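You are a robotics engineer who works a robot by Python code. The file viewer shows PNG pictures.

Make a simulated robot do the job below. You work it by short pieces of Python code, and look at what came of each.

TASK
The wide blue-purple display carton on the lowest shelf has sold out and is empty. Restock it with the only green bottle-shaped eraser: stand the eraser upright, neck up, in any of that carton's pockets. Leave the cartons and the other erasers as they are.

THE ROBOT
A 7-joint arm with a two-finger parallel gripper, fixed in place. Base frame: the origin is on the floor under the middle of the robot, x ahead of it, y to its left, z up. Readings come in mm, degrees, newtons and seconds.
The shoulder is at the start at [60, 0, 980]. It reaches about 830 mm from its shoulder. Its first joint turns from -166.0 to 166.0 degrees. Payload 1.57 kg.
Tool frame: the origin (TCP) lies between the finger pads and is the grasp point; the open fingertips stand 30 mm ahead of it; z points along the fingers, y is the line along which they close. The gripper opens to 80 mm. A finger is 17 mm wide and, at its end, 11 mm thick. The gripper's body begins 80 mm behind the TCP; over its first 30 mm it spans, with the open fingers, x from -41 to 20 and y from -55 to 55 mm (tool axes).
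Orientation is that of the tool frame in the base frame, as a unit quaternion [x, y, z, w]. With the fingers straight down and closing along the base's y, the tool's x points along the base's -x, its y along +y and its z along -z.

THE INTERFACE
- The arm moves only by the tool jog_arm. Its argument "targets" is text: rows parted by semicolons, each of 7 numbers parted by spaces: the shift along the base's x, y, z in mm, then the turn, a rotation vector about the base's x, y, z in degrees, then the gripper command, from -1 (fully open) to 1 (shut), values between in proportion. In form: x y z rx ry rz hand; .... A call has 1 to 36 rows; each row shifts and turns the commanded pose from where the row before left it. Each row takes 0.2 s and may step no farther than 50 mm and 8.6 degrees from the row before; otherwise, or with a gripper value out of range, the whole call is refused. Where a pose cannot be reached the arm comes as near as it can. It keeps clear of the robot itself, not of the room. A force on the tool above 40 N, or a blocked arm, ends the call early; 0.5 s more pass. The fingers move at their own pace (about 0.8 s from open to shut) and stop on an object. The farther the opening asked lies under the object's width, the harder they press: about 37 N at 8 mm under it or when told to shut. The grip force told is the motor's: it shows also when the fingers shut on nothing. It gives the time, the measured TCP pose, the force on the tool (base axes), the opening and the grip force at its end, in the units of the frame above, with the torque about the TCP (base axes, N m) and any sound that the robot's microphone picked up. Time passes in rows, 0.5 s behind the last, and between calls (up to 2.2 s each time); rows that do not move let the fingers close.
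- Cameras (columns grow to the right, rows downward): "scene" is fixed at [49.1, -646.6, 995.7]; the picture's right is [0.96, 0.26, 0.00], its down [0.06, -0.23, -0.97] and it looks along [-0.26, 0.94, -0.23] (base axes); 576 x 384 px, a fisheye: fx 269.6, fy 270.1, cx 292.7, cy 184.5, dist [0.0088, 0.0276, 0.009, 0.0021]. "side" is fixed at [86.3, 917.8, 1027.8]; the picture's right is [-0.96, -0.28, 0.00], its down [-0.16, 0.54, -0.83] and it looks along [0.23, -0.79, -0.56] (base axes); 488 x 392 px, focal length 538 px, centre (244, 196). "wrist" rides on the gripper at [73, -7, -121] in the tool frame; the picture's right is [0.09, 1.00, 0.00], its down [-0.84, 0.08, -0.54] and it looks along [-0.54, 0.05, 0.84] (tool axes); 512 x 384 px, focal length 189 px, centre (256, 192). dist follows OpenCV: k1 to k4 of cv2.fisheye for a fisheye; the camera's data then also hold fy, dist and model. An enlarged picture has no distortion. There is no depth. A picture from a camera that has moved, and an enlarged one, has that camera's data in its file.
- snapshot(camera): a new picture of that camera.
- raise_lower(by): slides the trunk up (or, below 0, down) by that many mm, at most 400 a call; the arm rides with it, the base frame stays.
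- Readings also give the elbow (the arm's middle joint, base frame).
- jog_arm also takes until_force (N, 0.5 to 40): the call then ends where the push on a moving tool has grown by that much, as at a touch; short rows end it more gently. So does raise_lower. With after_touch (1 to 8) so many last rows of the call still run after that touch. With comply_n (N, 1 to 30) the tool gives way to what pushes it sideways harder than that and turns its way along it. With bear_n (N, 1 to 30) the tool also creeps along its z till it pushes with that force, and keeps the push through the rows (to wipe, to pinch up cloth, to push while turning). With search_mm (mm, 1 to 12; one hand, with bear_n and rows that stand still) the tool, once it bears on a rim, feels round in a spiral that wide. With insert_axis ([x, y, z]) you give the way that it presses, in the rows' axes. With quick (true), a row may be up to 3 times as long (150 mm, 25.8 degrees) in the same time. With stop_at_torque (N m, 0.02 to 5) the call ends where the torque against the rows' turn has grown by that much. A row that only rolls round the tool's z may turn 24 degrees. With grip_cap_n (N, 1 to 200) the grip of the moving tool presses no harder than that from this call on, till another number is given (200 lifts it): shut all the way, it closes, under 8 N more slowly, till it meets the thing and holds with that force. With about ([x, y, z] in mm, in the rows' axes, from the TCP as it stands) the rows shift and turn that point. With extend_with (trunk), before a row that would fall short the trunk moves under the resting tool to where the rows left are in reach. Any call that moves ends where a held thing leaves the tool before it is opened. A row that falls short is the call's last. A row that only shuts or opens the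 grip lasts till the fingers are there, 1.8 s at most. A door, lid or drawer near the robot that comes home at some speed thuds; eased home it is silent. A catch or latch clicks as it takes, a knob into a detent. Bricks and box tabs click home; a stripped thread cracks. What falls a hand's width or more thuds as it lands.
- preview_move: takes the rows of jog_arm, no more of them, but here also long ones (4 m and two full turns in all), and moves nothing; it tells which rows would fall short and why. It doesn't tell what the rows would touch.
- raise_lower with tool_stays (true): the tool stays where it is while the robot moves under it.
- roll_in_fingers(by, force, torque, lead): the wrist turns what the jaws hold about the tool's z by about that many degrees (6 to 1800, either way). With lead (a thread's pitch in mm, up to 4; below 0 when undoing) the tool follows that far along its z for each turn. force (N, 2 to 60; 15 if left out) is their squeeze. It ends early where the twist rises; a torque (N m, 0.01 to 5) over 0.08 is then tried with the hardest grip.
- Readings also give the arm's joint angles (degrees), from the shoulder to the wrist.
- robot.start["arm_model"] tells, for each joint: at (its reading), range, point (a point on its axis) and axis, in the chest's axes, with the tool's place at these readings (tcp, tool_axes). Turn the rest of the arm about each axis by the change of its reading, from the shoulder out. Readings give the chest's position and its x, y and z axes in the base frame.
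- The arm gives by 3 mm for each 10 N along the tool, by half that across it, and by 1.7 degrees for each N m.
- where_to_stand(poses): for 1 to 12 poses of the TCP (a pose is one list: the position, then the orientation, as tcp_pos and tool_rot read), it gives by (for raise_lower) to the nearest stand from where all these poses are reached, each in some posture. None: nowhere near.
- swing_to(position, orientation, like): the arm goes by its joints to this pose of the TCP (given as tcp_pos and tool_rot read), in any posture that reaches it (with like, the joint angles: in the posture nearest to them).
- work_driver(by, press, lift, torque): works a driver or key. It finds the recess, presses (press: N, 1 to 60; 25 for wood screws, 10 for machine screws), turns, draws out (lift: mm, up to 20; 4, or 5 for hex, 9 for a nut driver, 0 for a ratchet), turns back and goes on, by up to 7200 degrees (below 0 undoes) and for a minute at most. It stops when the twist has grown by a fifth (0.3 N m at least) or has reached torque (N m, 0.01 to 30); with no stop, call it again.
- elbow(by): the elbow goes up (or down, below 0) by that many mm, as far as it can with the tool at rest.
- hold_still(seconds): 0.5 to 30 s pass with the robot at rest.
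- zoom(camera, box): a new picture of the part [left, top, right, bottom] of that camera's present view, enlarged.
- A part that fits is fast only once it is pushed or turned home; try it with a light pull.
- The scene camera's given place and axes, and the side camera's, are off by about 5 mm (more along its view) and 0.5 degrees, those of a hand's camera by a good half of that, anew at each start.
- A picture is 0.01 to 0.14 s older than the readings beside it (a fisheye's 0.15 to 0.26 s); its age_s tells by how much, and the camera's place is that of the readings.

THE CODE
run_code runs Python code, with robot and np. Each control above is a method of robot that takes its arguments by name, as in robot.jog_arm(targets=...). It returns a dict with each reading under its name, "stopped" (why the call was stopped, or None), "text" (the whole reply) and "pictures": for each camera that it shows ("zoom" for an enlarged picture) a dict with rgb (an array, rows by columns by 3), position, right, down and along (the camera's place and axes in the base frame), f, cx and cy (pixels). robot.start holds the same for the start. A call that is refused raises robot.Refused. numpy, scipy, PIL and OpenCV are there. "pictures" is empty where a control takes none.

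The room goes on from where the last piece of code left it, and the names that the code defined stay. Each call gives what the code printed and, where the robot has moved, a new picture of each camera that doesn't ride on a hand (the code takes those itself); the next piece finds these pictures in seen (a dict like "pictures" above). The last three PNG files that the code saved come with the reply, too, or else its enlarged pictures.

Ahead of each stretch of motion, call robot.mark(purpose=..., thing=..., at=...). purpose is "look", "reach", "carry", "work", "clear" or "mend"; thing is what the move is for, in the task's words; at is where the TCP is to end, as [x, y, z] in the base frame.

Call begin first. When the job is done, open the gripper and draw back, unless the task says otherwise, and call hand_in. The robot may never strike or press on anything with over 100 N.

Request:
begin()

```text
The code runs in /workdir/runs/start0.
time: 0.0
tcp_pos: [262.9, 226.2, 545.8]
tool_rot: [-0.001, 1.0, 0.0, 0.0]
ft_force: [0.1, -0.8, 0.2]
ft_torque: [-0.02, -0.02, 0.01]
gripper_width: 80.1
gripper_force: 0.0
joint angles: [-40.8, -2.7, -7.2, 116.0, -0.4, -113.3, 47.8]
elbow: [71.3, 12.7, 681.4]
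trunk travel left (down, up): [-355.0, 635.0]
chest position: [-0.6, 0.4, 980.5]
chest axes: [[1.0, -0.0002, 0.0], [0.0002, 1.0, 0.0], [0.0, 0.0, 1.0]]
at 0 s; pictures: scene, side
```

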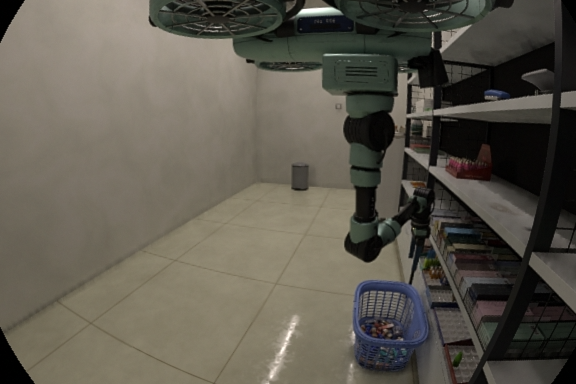

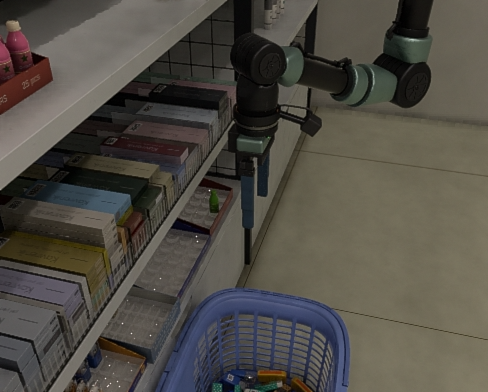

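```python
from PIL import Image
import json
print(robot.start.keys())
print(robot.start['arm_model'])
def sv(p,name,s=1):
    im=Image.fromarray(p['rgb'])
    if s!=1: im=im.resize((int(im.width*s),int(im.height*s)),Image.LANCZOS)
    im.save(name)
def info(p): return {k:v for k,v in p.items() if k!='rgb'}
w=robot.snapshot(camera='wrist')['pictures']['wrist']; sv(w,'w.png',2); print(info(w))
z1=robot.zoom(camera='side',box=[70,160,290,392])['pictures']['zoom']; sv(z1,'z1.png');print(info(z1), z1['rgb'].shape)
z2=robot.zoom(camera='scene',box=[340,240,520,384])['pictures']['zoom']; sv(z2,'z2.png');print(info(z2))
```

```text
dict_keys(['stopped', 'text', 'time', 'tcp_pos', 'tool_rot', 'ft_force', 'ft_torque', 'gripper_width', 'gripper_force', 'joint angles', 'elbow', 'trunk travel left (down, up)', 'chest position', 'chest axes', 'pictures', 'arm_model'])
{'at': [-40.8, -2.7, -7.15, 115.95, -0.38, -113.27, 47.8], 'range': [[-164.0, 164.0], [-66.0, 124.0], [-147.0, 147.0], [2.0, 147.0], [-164.0, 164.0], [-115.0, 115.0], [-172.0, 172.0]], 'point': [[60.0, 0.0, 90.0], [60.0, 0.0, 0.0], [56.8, -2.8, -89.9], [69.5, 13.2, -301.1], [136.7, 87.5, -290.9], [262.5, 226.4, -210.3], [262.5, 226.3, -280.3]], 'axis': [[0.0, 0.0, -1.0], [0.6534, -0.757, 0.0], [-0.0356, -0.0307, -0.9989], [0.7425, -0.6698, -0.0059], [0.617, 0.6805, 0.3951], [0.7408, -0.6717, 0.0002], [0.0001, -0.0001, -1.0]], 'slides': [False, False, False, False, False, False, False], 'tcp': [262.6, 226.3, -435.3], 'tool_axes': [[-1.0, 0.0001, -0.0001], [0.0001, 1.0, -0.0001], [0.0001, -0.0001, -1.0]]}
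{'position': array([189.1, 219.2, 665.9]), 'right': array([-0.0908,  0.9959,  0.    ]), 'down': array([0.8361, 0.0762, 0.5434]), 'along': array([ 0.5411,  0.0494, -0.8395]), 'f': 189.2, 'cx': 256.0, 'cy': 192.0, 'age_s': 0.044}
{'position': array([  86.3,  917.8, 1027.8]), 'right': array([-0.9609, -0.2769,  0.    ]), 'down': array([-0.1559,  0.541 , -0.8265]), 'along': array([ 0.2289, -0.7941, -0.563 ]), 'f': 909.9, 'cx': 352.1, 'cy': 60.8, 'age_s': 0.046} (392, 488, 3)
{'position': array([  49.1, -646.6,  995.7]), 'right': array([0.965 , 0.2622, 0.    ]), 'down': array([ 0.0612, -0.2251, -0.9724]), 'along': array([-0.255 ,  0.9384, -0.2332]), 'f': 499.2, 'cx': -89.9, 'cy': -56.3, 'age_s': 0.194}
at 0 s; pictures: w.png, z1.png, z2.png
```

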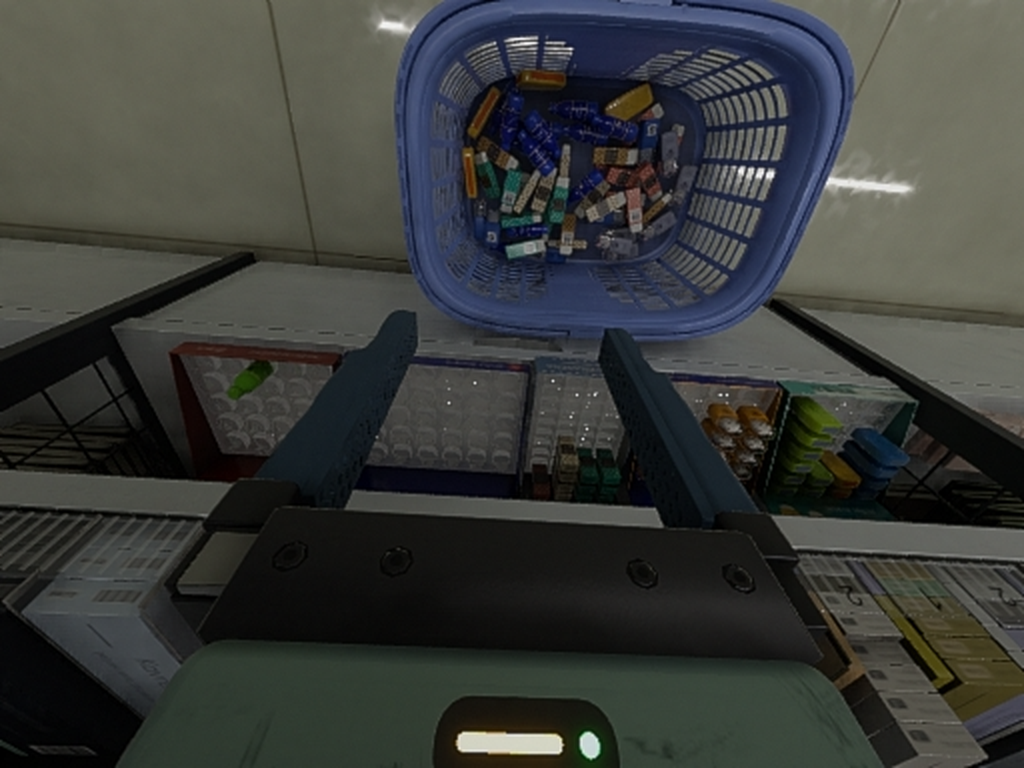

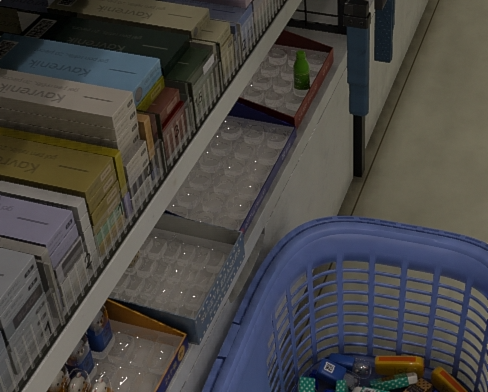

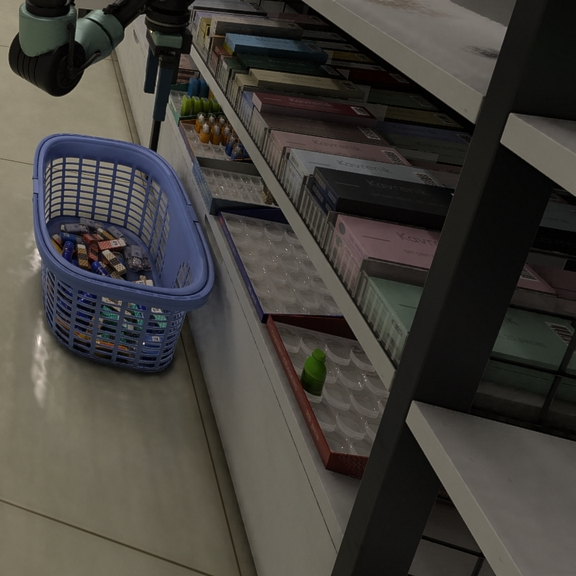

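```python
def zm(c,box,name=None,s=1):
    p=robot.zoom(camera=c,box=box)['pictures']['zoom']
    if name: sv(p,name,s)
    print(info(p),p['rgb'].shape)
    return p
zs=zm('side',[174,170,256,236],'z1.png',2)
zc=zm('scene',[432,335,484,384],'z2.png',2)
zw=zm('wrist',[80,160,188,241],'z3.png',2)
```

```text
{'position': array([  86.3,  917.8, 1027.8]), 'right': array([-0.9609, -0.2769,  0.    ]), 'down': array([-0.1559,  0.541 , -0.8265]), 'along': array([ 0.2289, -0.7941, -0.563 ]), 'f': 3198.4, 'cx': 416.2, 'cy': 154.4, 'age_s': 0.046} (392, 488, 3)
{'position': array([  49.1, -646.6,  995.7]), 'right': array([0.965 , 0.2622, 0.    ]), 'down': array([ 0.0612, -0.2251, -0.9724]), 'along': array([-0.255 ,  0.9384, -0.2332]), 'f': 1425.2, 'cx': -900.1, 'cy': -965.4, 'age_s': 0.194} (576, 576, 3)
{'position': array([189.1, 219.2, 665.9]), 'right': array([-0.0908,  0.9959,  0.    ]), 'down': array([0.8361, 0.0762, 0.5434]), 'along': array([ 0.5411,  0.0494, -0.8395]), 'f': 896.7, 'cx': 834.4, 'cy': 151.7, 'age_s': 0.044} (384, 512, 3)
at 0 s; pictures: z1.png, z2.png, z3.png
```

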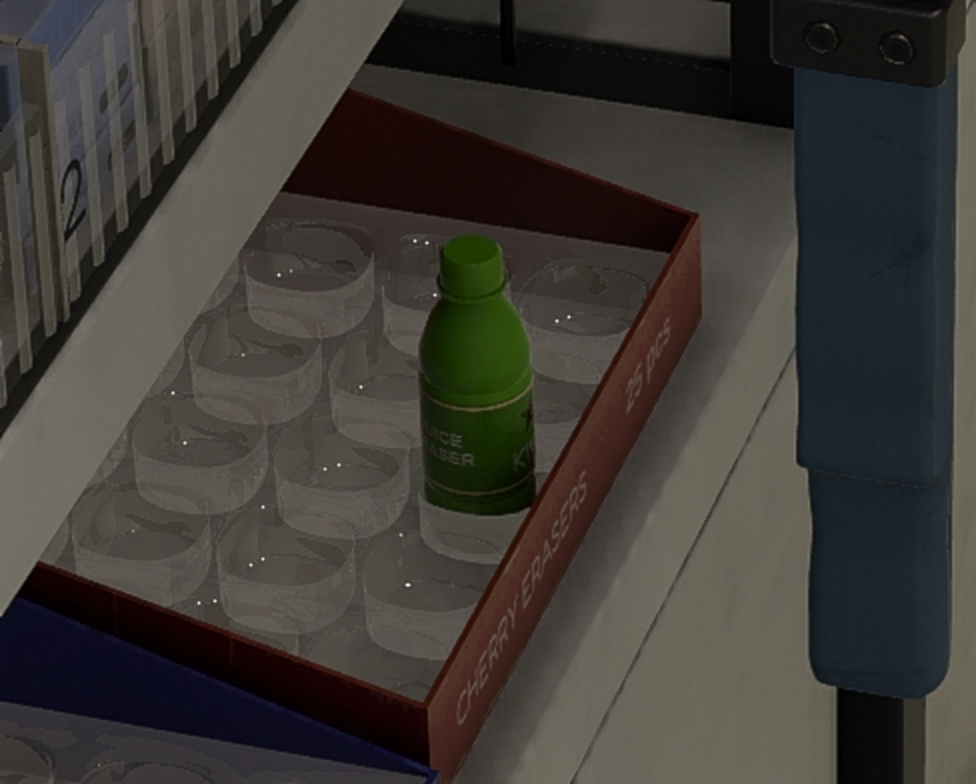

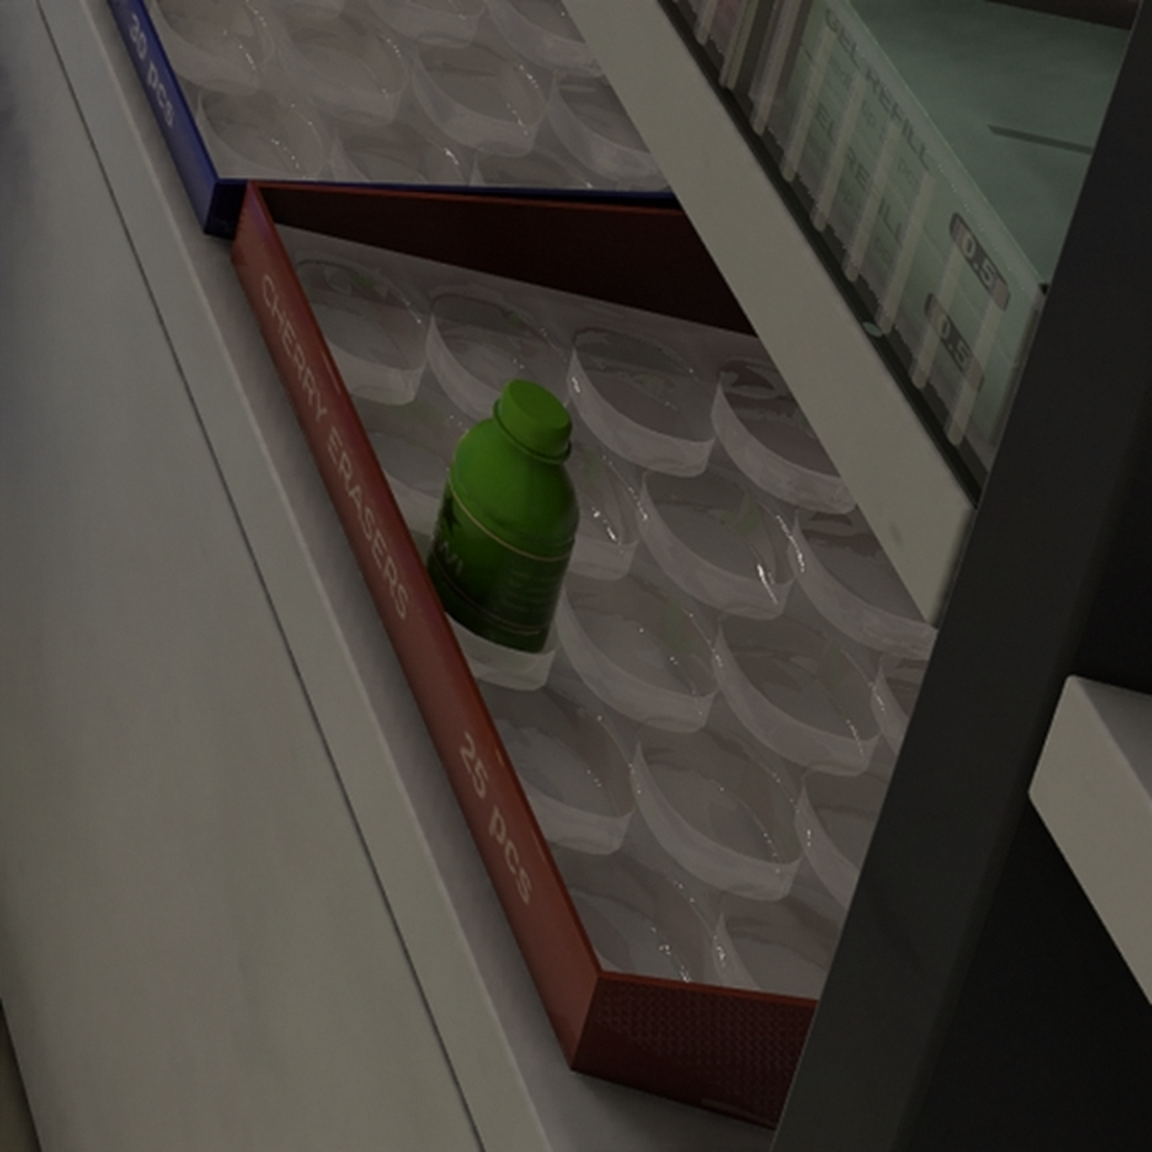

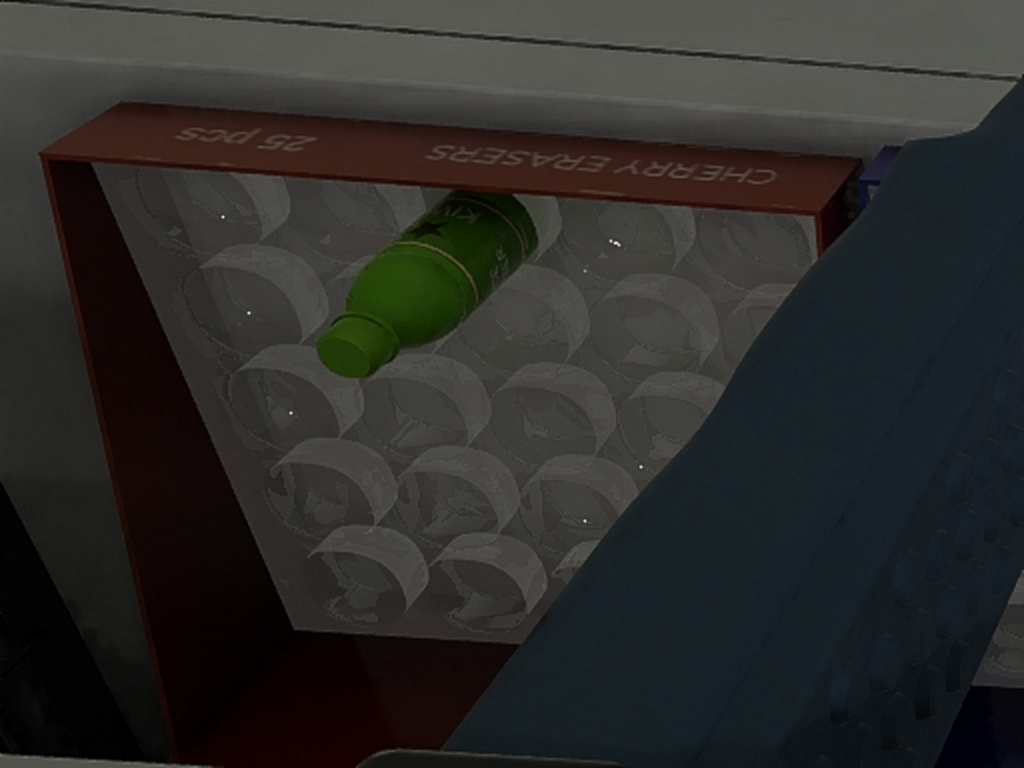

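```python
def ray(p,u,v,s=2):
    u=u/s; v=v/s
    d=np.array(p['along'])+np.array(p['right'])*(u-p['cx'])/p['f']+np.array(p['down'])*(v-p['cy'])/p['f']
    return np.array(p['position'],float),d/np.linalg.norm(d)
def tri(*rs):
    A=np.zeros((3,3));b=np.zeros(3)
    for o,d in rs:
        M=np.eye(3)-np.outer(d,d);A+=M;b+=M@o
    x=np.linalg.solve(A,b)
    return x.round(1),[round(float(np.linalg.norm(np.cross(x-o,d))),1) for o,d in rs]
def onz(r,z):
    o,d=r; return (o+d*(z-o[2])/d[2]).round(1)
def proj(p,X,s=2):
    q=np.array(X,float)-p['position']
    return np.array([p['cx']+p['f']*(q@p['right'])/(q@p['along']),p['cy']+p['f']*(q@p['down'])/(q@p['along'])])*s
print('cap top',tri(ray(zs,471,250),ray(zc,538,403),ray(zw,346,355)))
print('red corner -y top',tri(ray(zs,697,213),ray(zc,600,970),ray(zw,41,155)))
print('red corner -y bot',tri(ray(zs,702,315),ray(zc,573,1067),ray(zw,120,102)))
print('red corner +y top',tri(ray(zs,428,707),ray(zc,253,183),ray(zw,820,214)))
print('red corner +y bot',tri(ray(zc,232,256),ray(zw,862,158)))
zs2=zm('side',[140,215,240,305],'z1.png',2)
zc2=zm('scene',[425,300,477,352],'z2.png',2)
zw2=zm('wrist',[165,168,280,254],'z3.png',2)
```

```text
cap top (array([426.4, -36.8, 351.4]), [6.4, 8.8, 4.1])
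red corner -y top (array([ 407.8, -122. ,  309.5]), [6.7, 9.7, 4.8])
red corner -y bot (array([ 407.4, -122.8,  283.9]), [6.6, 9.9, 4.9])
red corner +y top (array([408.3,  47.4, 308.7]), [5.6, 8.7, 4.5])
red corner +y bot (array([403.1,  46.4, 286.6]), [5.8, 5.8])
{'position': array([  86.3,  917.8, 1027.8]), 'right': array([-0.9609, -0.2769,  0.    ]), 'down': array([-0.1559,  0.541 , -0.8265]), 'along': array([ 0.2289, -0.7941, -0.563 ]), 'f': 2345.5, 'cx': 479.2, 'cy': -82.8, 'age_s': 0.046} (392, 488, 3)
{'position': array([  49.1, -646.6,  995.7]), 'right': array([0.965 , 0.2622, 0.    ]), 'down': array([ 0.0612, -0.2251, -0.9724]), 'along': array([-0.255 ,  0.9384, -0.2332]), 'f': 1609.5, 'cx': -913.2, 'cy': -785.3, 'age_s': 0.194} (576, 576, 3)
{'position': array([189.1, 219.2, 665.9]), 'right': array([-0.0908,  0.9959,  0.    ]), 'down': array([0.8361, 0.0762, 0.5434]), 'along': array([ 0.5411,  0.0494, -0.8395]), 'f': 842.2, 'cx': 405.1, 'cy': 107.4, 'age_s': 0.044} (384, 512, 3)
at 0 s; pictures: z1.png, z2.png, z3.png
```

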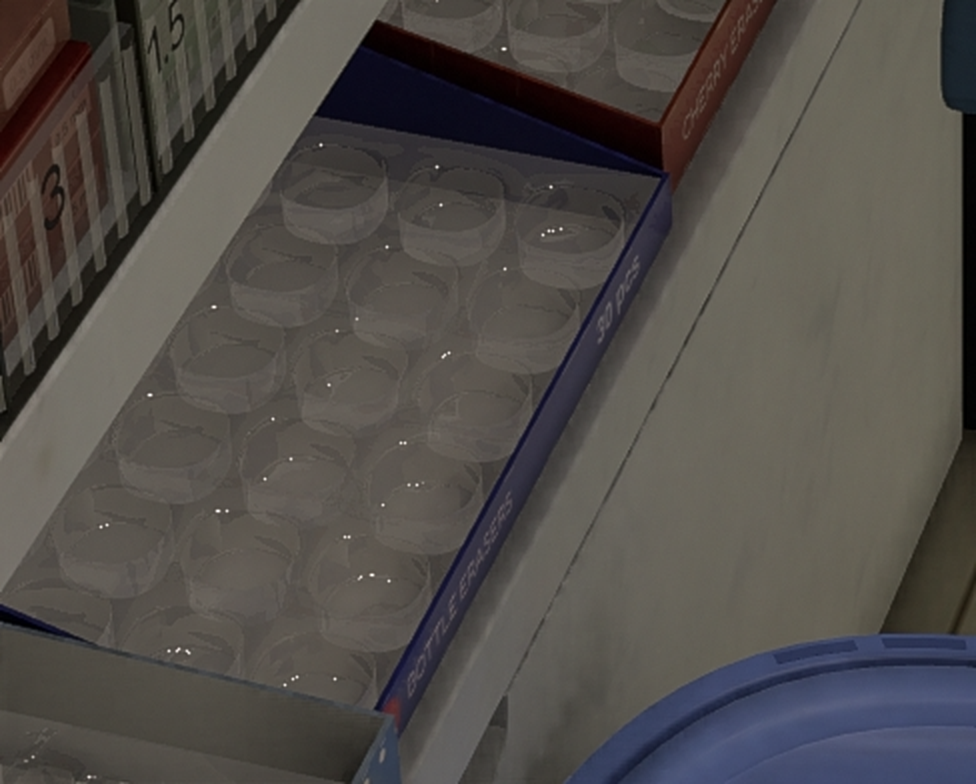

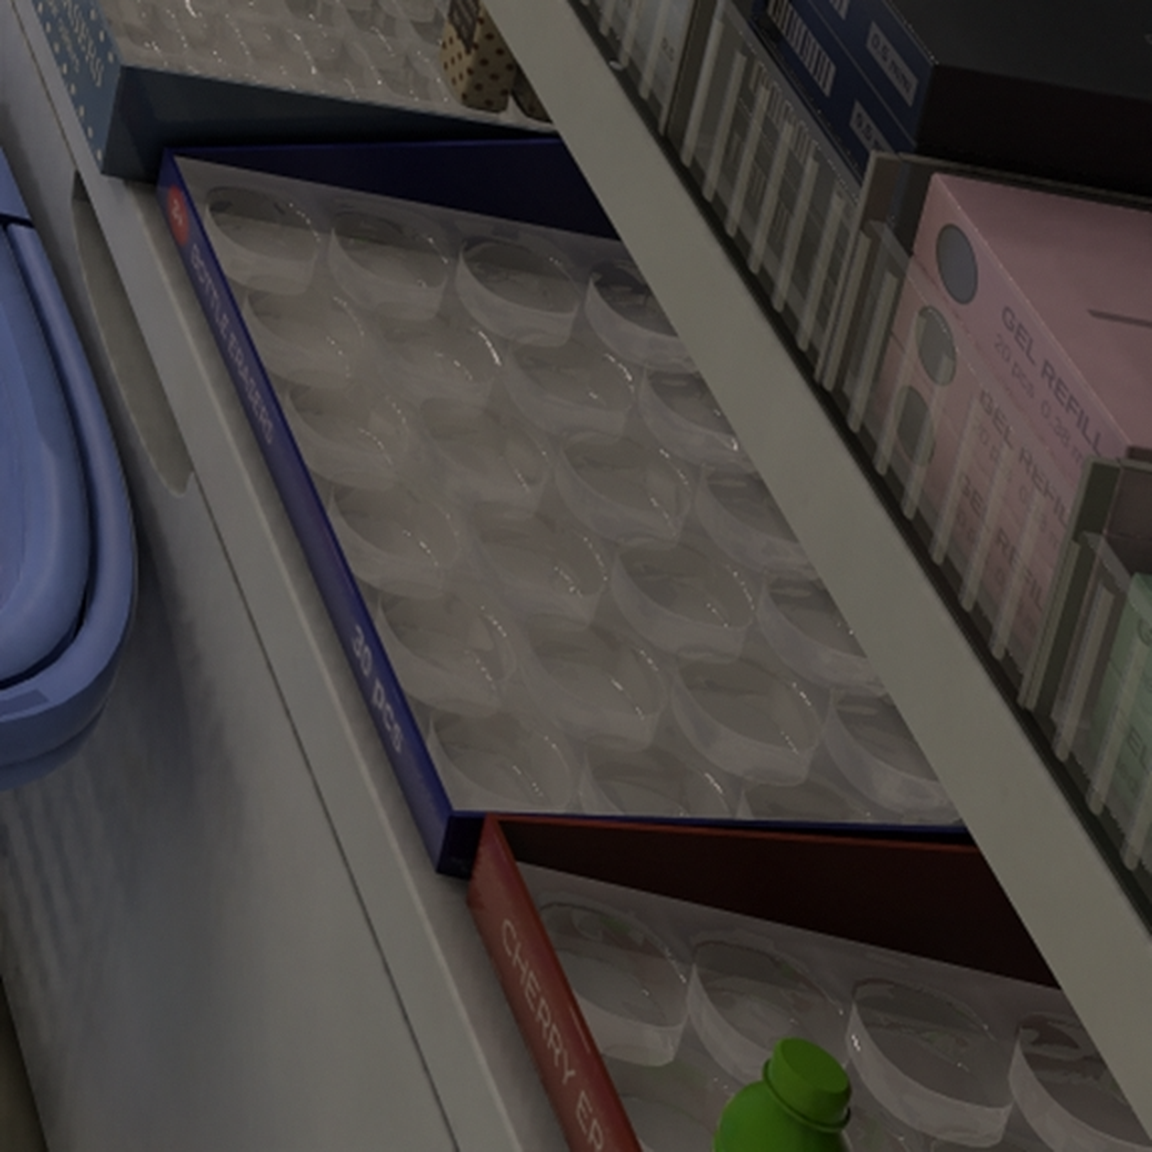

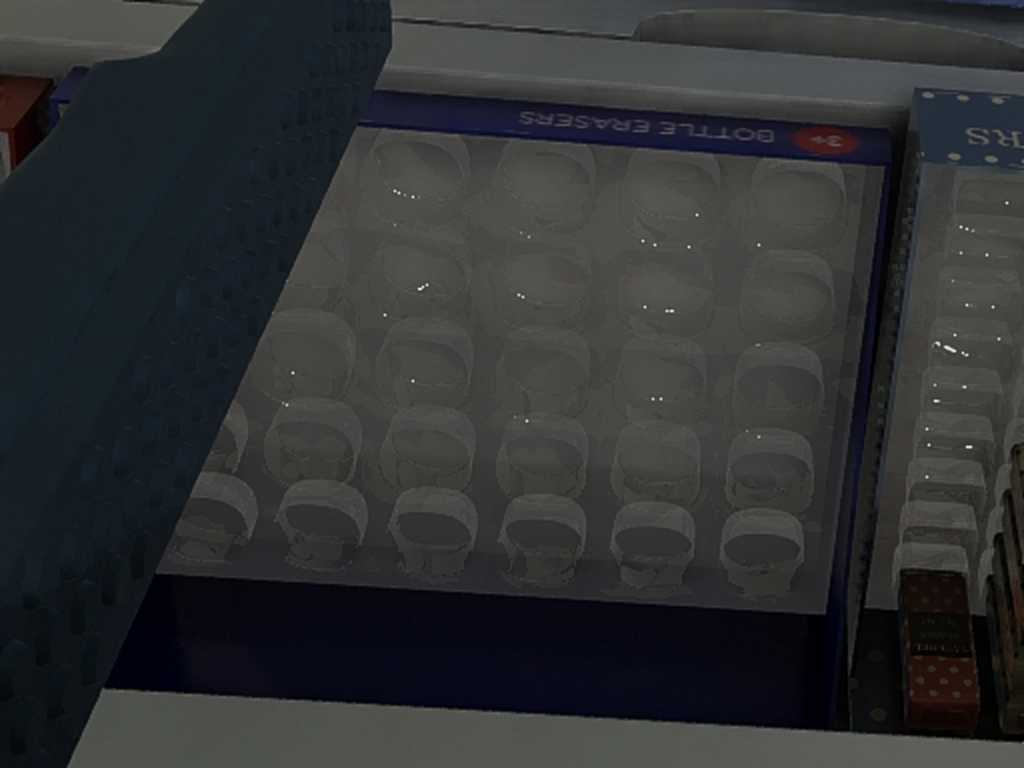

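```python
def plane(p,a,b,s=2):
    o,d1=ray(p,*a,s=s);_,d2=ray(p,*b,s=s);n=np.cross(d1,d2);n/=np.linalg.norm(n);return n,n@o
def line_at_y(pl,y):
    A=np.array([[n[0],n[2]] for n,c in pl]);b=np.array([c-n[1]*y for n,c in pl])
    return np.linalg.lstsq(A,b,rcond=None)[0].round(1)
lo=[plane(zs2,(390,0),(0,595)),plane(zc,(560,0),(930,620)),plane(zw2,(105,688),(1024,740))]
hi=[plane(zs2,(300,0),(0,440)),plane(zc,(650,0),(972,510))]
for y in(-100,0,100,200):print(y,line_at_y(lo,y),line_at_y(lo[:2],y),line_at_y([lo[0],lo[2]],y),line_at_y(hi,y))
print('blue -y top',tri(ray(zs2,667,175),ray(zc2,455,812),ray(zw2,52,101)))
print('blue -y bot',tri(ray(zs2,671,225),ray(zc2,438,870),ray(zw2,74,67)))
print('blue +y top',tri(ray(zc2,172,150),ray(zw2,890,164)))
a=zm('side',[200,100,340,240],'z1.png',2)
b=zm('scene',[385,180,465,270],'z2.png',2)
c=zm('wrist',[120,130,400,340],'z3.png',2)
```

```text
-100 [379.7 505. ] [492.9 319.3] [391.  496.9] [507.6 331.5]
0 [380.5 503.7] [492.  320.9] [391.6 495.8] [506.6 333.2]
100 [381.3 502.4] [491.1 322.5] [392.3 494.7] [505.5 334.8]
200 [382.1 501.2] [490.1 324.1] [392.9 493.5] [504.5 336.4]
blue -y top (array([404.6,  54.5, 300. ]), [5.8, 8.4, 4.5])
blue -y bot (array([403.9,  54.1, 283.6]), [6.2, 8.9, 4.6])
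blue +y top (array([400.5, 258.6, 303.4]), [4.5, 4.5])
{'position': array([  86.3,  917.8, 1027.8]), 'right': array([-0.9609, -0.2769,  0.    ]), 'down': array([-0.1559,  0.541 , -0.8265]), 'along': array([ 0.2289, -0.7941, -0.563 ]), 'f': 1507.8, 'cx': 171.2, 'cy': 268.8, 'age_s': 0.046} (392, 488, 3)
{'position': array([  49.1, -646.6,  995.7]), 'right': array([0.965 , 0.2622, 0.    ]), 'down': array([ 0.0612, -0.2251, -0.9724]), 'along': array([-0.255 ,  0.9384, -0.2332]), 'f': 1420.4, 'cx': -505.9, 'cy': 33.7, 'age_s': 0.194} (576, 576, 3)
{'position': array([189.1, 219.2, 665.9]), 'right': array([-0.0908,  0.9959,  0.    ]), 'down': array([0.8361, 0.0762, 0.5434]), 'along': array([ 0.5411,  0.0494, -0.8395]), 'f': 345.9, 'cx': 248.7, 'cy': 113.4, 'age_s': 0.044} (384, 512, 3)
at 0 s; pictures: z1.png, z2.png, z3.png
```

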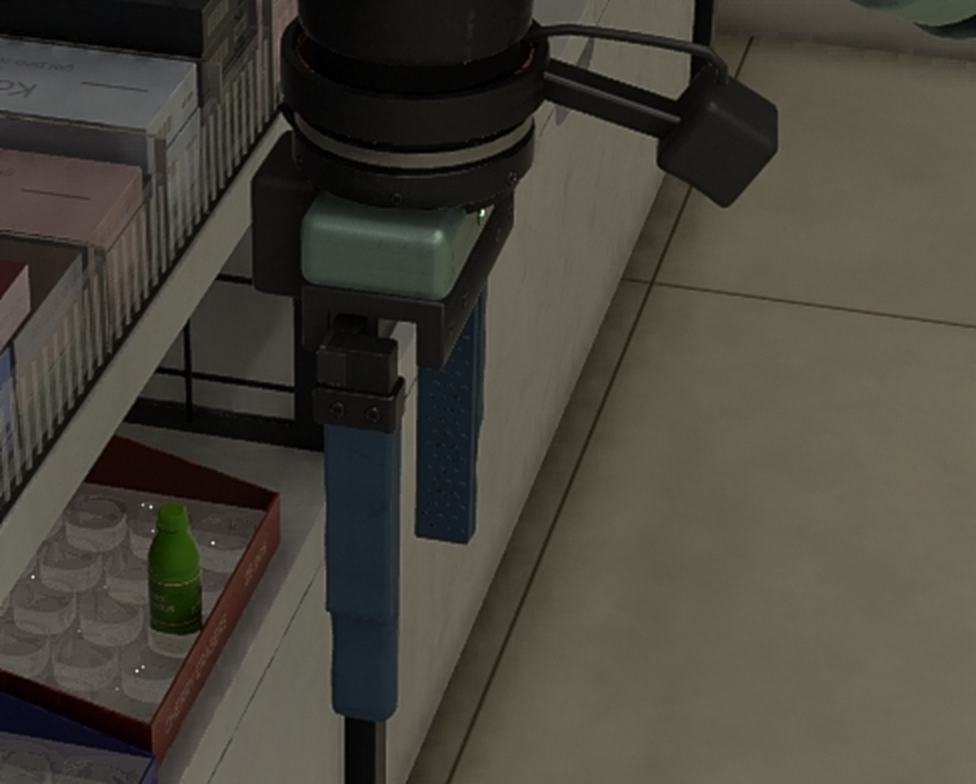

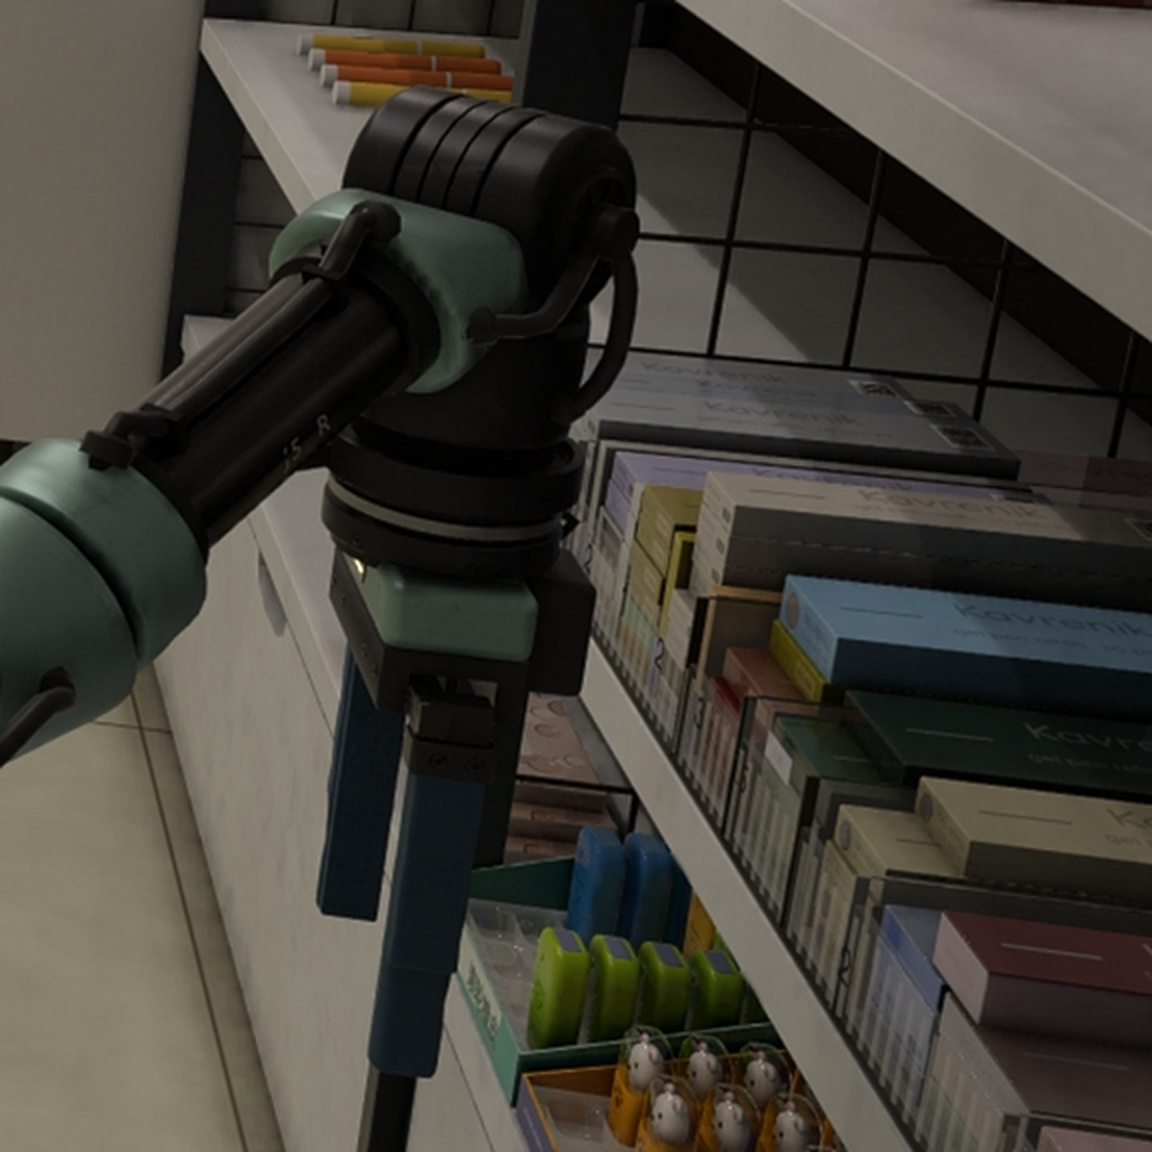

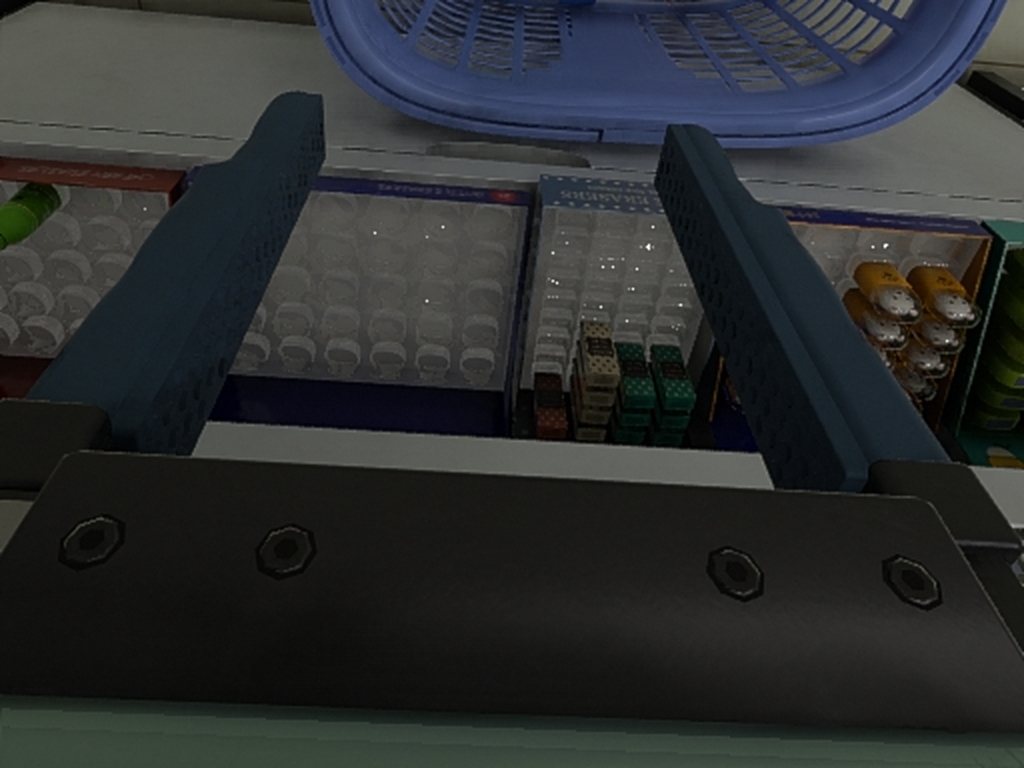

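```python
from scipy.spatial.transform import Rotation as Rot
from scipy.optimize import least_squares
st=robot.start
T0=np.array(st['tcp_pos']);R0=Rot.from_quat(st['tool_rot'])
for nm,pt in dict(inn_m_xp=(8.5,-40,30),inn_m_xm=(-8.5,-40,30),inn_p_xp=(8.5,40,30),inn_p_xm=(-8.5,40,30)).items():
    X=T0+R0.apply(pt)
    print(nm,X.round(1),proj(a,X).round(),proj(b,X).round(),proj(c,X).round())
fa=zm('side',[215,172,295,237],'z1.png',2)
fb=zm('scene',[390,238,440,288],'z2.png',2)
fc=zm('wrist',[180,130,330,240],'z3.png',2)
for nm,pt in dict(inn_m_xp=(8.5,-40,30),inn_m_xm=(-8.5,-40,30),inn_p_xp=(8.5,40,30),inn_p_xm=(-8.5,40,30)).items():
    X=T0+R0.apply(pt)
    print(nm,X.round(1),proj(fa,X).round(),proj(fb,X).round(),proj(fc,X).round())
```

```text
inn_m_xp [254.5 186.2 515.8] [479. 541.] [ 395. 1053.] [329.  99.]
inn_m_xm [271.5 186.2 515.8] [424. 533.] [ 458. 1061.] [332. 165.]
inn_p_xp [254.3 266.2 515.8] [410. 696.] [344. 916.] [670. 128.]
inn_p_xm [271.3 266.2 515.8] [352. 686.] [402. 923.] [655. 190.]
{'position': array([  86.3,  917.8, 1027.8]), 'right': array([-0.9609, -0.2769,  0.    ]), 'down': array([-0.1559,  0.541 , -0.8265]), 'along': array([ 0.2289, -0.7941, -0.563 ]), 'f': 3247.6, 'cx': 177.7, 'cy': 144.7, 'age_s': 0.046} (392, 488, 3)
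{'position': array([  49.1, -646.6,  995.7]), 'right': array([0.965 , 0.2622, 0.    ]), 'down': array([ 0.0612, -0.2251, -0.9724]), 'along': array([-0.255 ,  0.9384, -0.2332]), 'f': 2148.7, 'cx': -806.1, 'cy': -416.7, 'age_s': 0.194} (576, 576, 3)
{'position': array([189.1, 219.2, 665.9]), 'right': array([-0.0908,  0.9959,  0.    ]), 'down': array([0.8361, 0.0762, 0.5434]), 'along': array([ 0.5411,  0.0494, -0.8395]), 'f': 645.7, 'cx': 259.4, 'cy': 215.9, 'age_s': 0.044} (384, 512, 3)
inn_m_xp [254.5 186.2 515.8] [649. 298.] [516. 657.] [205. 194.]
inn_m_xm [271.5 186.2 515.8] [531. 279.] [611. 670.] [211. 316.]
inn_p_xp [254.3 266.2 515.8] [501. 631.] [439. 451.] [841. 247.]
inn_p_xm [271.3 266.2 515.8] [376. 610.] [526. 462.] [813. 363.]
at 0 s; pictures: z1.png, z2.png, z3.png
```

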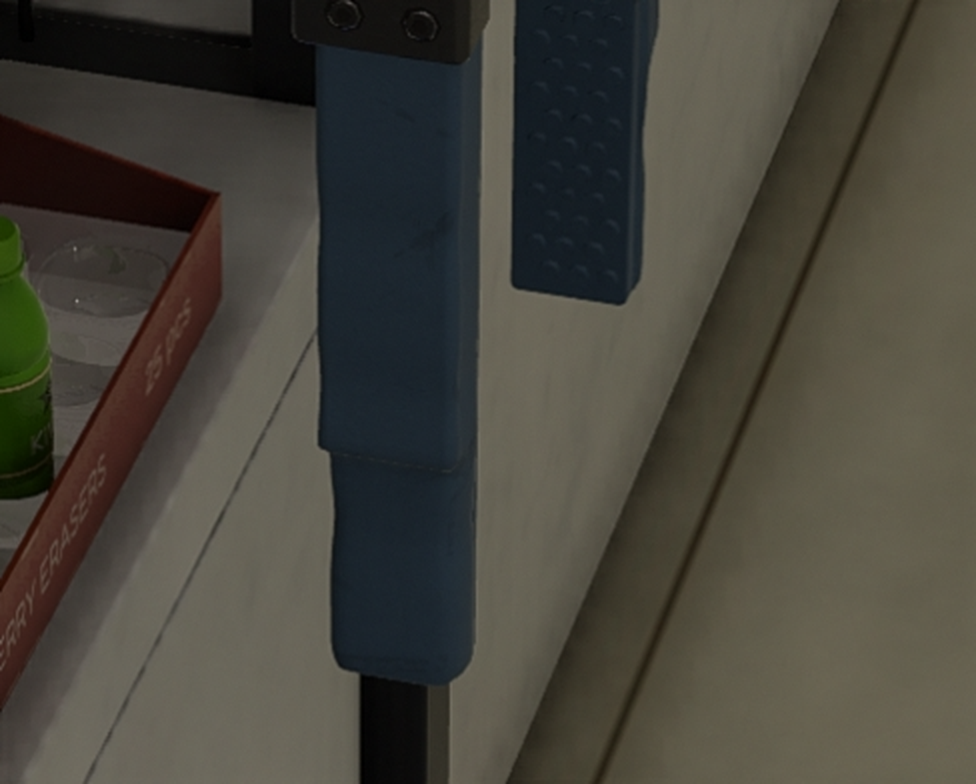

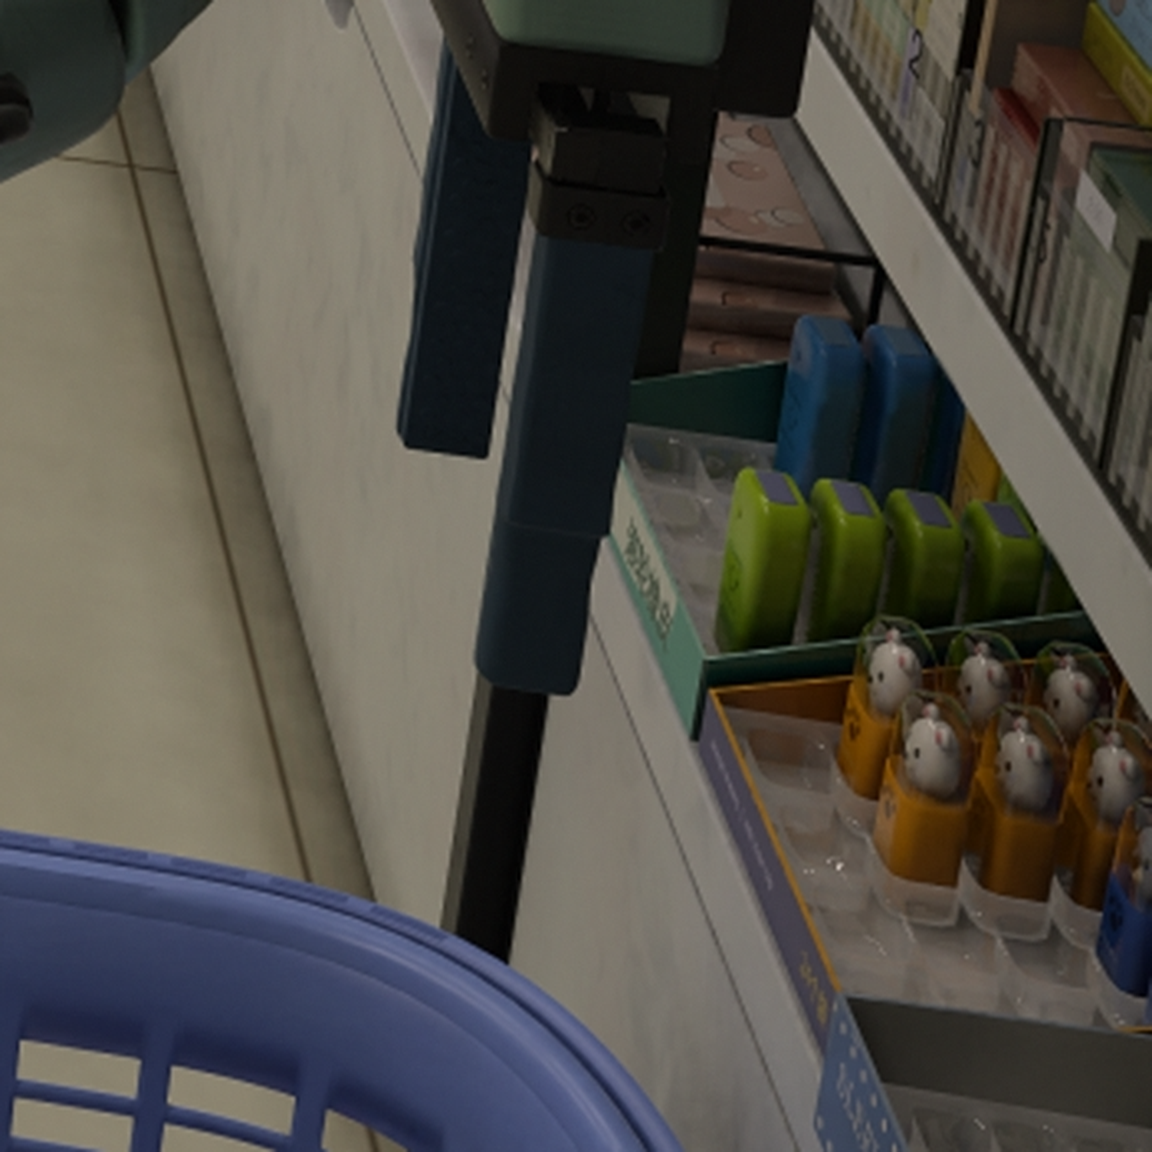

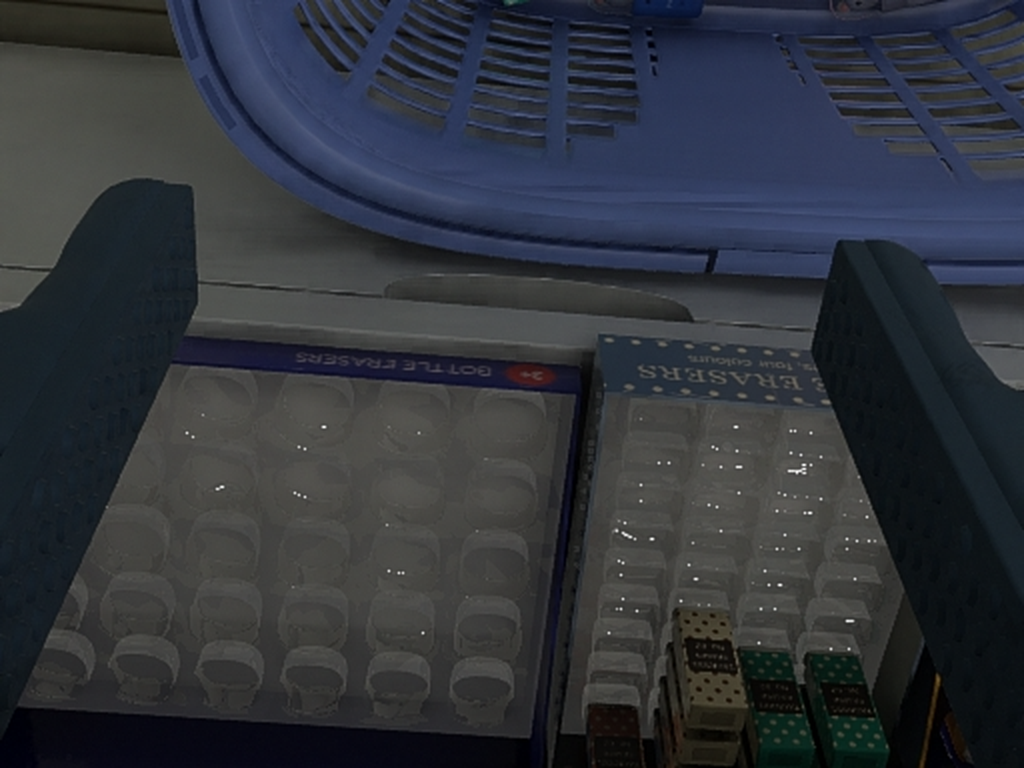

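```python
for p in (zs,zs2,a,fa,z1): p['cam']='side'
for p in (zc,zc2,b,fb,z2): p['cam']='scene'
for p in (zw,zw2,c,fc,w): p['cam']='wrist'; p['R']=R0
CAM=['side','scene','wrist']
def corr(p,x):
    i=CAM.index(p['cam']); dt=x[6*i:6*i+3]; dr=np.radians(x[6*i+3:6*i+6])
    if p['cam']=='wrist': dt=p['R'].apply(dt); dr=p['R'].apply(dr)
    Rm=Rot.from_rotvec(dr).as_matrix()
    q=dict(p); q['position']=np.array(p['position'])+dt
    for k in('right','down','along'): q[k]=Rm@np.array(p[k])
    return q
pts={
 'cap':[(zs,471,250),(zc,538,403),(zw,346,355)],
 'r-t':[(zs,698,213),(zc,600,971),(zw,41,155)],
 'r-b':[(zs,702,315),(zc,573,1067),(zw,120,102)],
 'r+t':[(zs,429,708),(zc,252,182),(zw,821,213)],
 'r+b':[(zc,232,256),(zw,862,158)],
 'b-t':[(zs2,668,175),(zc2,455,813),(zw2,52,101)],
 'b-b':[(zs2,671,225),(zc2,438,870),(zw2,74,67)],
 'b+t':[(zc2,168,149),(zw2,890,164)],
 'l-t':[(zs2,393,717),(zc2,122,67),(zw2,920,165)],
 'l-b':[(zc2,101,172),(zw2,915,88)],
}
known=[(fa,T0+R0.apply((8.5,-40,30)),629,306),(fa,T0+R0.apply((-8.5,-40,30)),511,288),
       (fb,T0+R0.apply((8.5,40,30)),403,448),(fb,T0+R0.apply((-8.5,40,30)),488,460),
       (fc,T0+R0.apply((8.5,-40,30)),192,184),(fc,T0+R0.apply((-8.5,-40,30)),199,305),
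       (fc,T0+R0.apply((8.5,40,30)),837,239),(fc,T0+R0.apply((-8.5,40,30)),811,353)]
samez=[('r-b','r+b'),('r-b','b-b'),('r-b','l-b'),('r-t','r+t'),('b-t','b+t')]
def BA():
    names=list(pts)
    X0=np.concatenate([tri(*[ray(p,u,v) for p,u,v in pts[n]])[0] for n in names])
    sig=np.array([5,5,5,.5,.5,.5]*2+[3,3,3,.3,.3,.3])
    def res(x):
        r=list(x[:18]/sig); P=dict(zip(names,x[18:].reshape(-1,3)))
        for n in names:
            for p,u,v in pts[n]: r+=list((proj(corr(p,x),P[n])-(u,v))/2)
        for p,X,u,v in known: r+=list((proj(corr(p,x),X)-(u,v))/3)
        for m,n in samez: r.append((P[m][2]-P[n][2])/0.5)
        return np.array(r)
    s=least_squares(res,np.r_[np.zeros(18),X0])
    P=dict(zip(names,s.x[18:].reshape(-1,3)))
    sd=np.sqrt(np.diag(np.linalg.inv(s.jac.T@s.jac)))
    print('cost',s.cost,'max',np.abs(s.fun).max());print(s.x[:18].reshape(3,6).round(2))
    for i,n in enumerate(names): print(n,P[n].round(1),sd[18+3*i:21+3*i].round(1))
    return s.x[:18],P
cx_,P=BA()
C=lambda p:corr(p,cx_)
lo=[plane(C(zs2),(390,0),(0,595)),plane(C(zc),(560,0),(930,620)),plane(C(zw2),(105,688),(1024,740))]
hi=[plane(C(zs2),(300,0),(0,440)),plane(C(zc),(650,0),(972,510)),plane(C(w),(0,504),(1024,561))]
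for y in(-100,0,100,200):print(y,line_at_y(lo,y),line_at_y(hi,y))
import cv2
def rect(p,z,x0,x1,y0,y1,res=5,gain=1):
    ys=np.arange(y1,y0,-1/res); xs=np.arange(x1,x0,-1/res)
    Y,X=np.meshgrid(ys,xs); Q=np.stack([X,Y,np.full_like(X,z)],-1)-p['position']
    d=Q@p['along'];u=p['cx']+p['f']*(Q@p['right'])/d-.5;v=p['cy']+p['f']*(Q@p['down'])/d-.5
    im=cv2.remap(p['rgb'],u.astype('f'),v.astype('f'),cv2.INTER_CUBIC)
    im=np.clip((im.astype(float)-40)*gain+40,0,255).astype('uint8').copy()
    for y in range(int(np.ceil(y0/10))*10,int(y1),10):
        cv2.line(im,(int((y1-y)*res),0),(int((y1-y)*res),8),(255,255,0));cv2.putText(im,str(y),(int((y1-y)*res)-10,20),0,.35,(255,255,0))
    for x in range(int(np.ceil(x0/10))*10,int(x1),10):
        cv2.line(im,(0,int((x1-x)*res)),(8,int((x1-x)*res)),(255,255,0));cv2.putText(im,str(x),(10,int((x1-x)*res)+4),0,.35,(255,255,0))
    return im
zt=P['b-t'][2]-2
Image.fromarray(np.vstack([rect(C(p),zt,395,490,45,265,5,3) for p in (zs2,zc2,zw2)])).save('r.png')
```

```text
cost 8.748314425495897 max 1.712718393538534
[[-0.58 -4.53 -0.61  0.07 -0.12 -0.17]
 [ 2.88 -0.56  3.8  -0.32 -0.86  0.21]
 [-2.08  0.87  0.78 -0.13  0.15  0.07]]
cap [429.5 -38.  352.3] [1.2 1.3 1.2]
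r-t [ 411.2 -123.5  309.9] [1.3 1.7 1.3]
r-b [ 411.  -124.2  284.5] [1.4 1.7 1.4]
r+t [411.3  46.4 309.7] [1.1 1.1 1.3]
r+b [411.   46.8 284.6] [1.2 1.1 1.4]
b-t [407.8  53.2 300.8] [1.1 1.1 1.3]
b-b [407.2  52.9 284.5] [1.2 1.1 1.4]
b+t [407.8 260.7 300.8] [1.1 0.9 1.3]
l-t [394.9 265.8 321.4] [1.  0.8 1.2]
l-b [394.3 266.3 284.5] [1.1 1.  1.4]
-100 [386.2 500.1] [389.5 520.9]
0 [386.6 499.4] [389.3 521.1]
100 [387.  498.7] [389.  521.3]
200 [387.4 497.9] [388.8 521.5]
at 0 s; pictures: r.png
```

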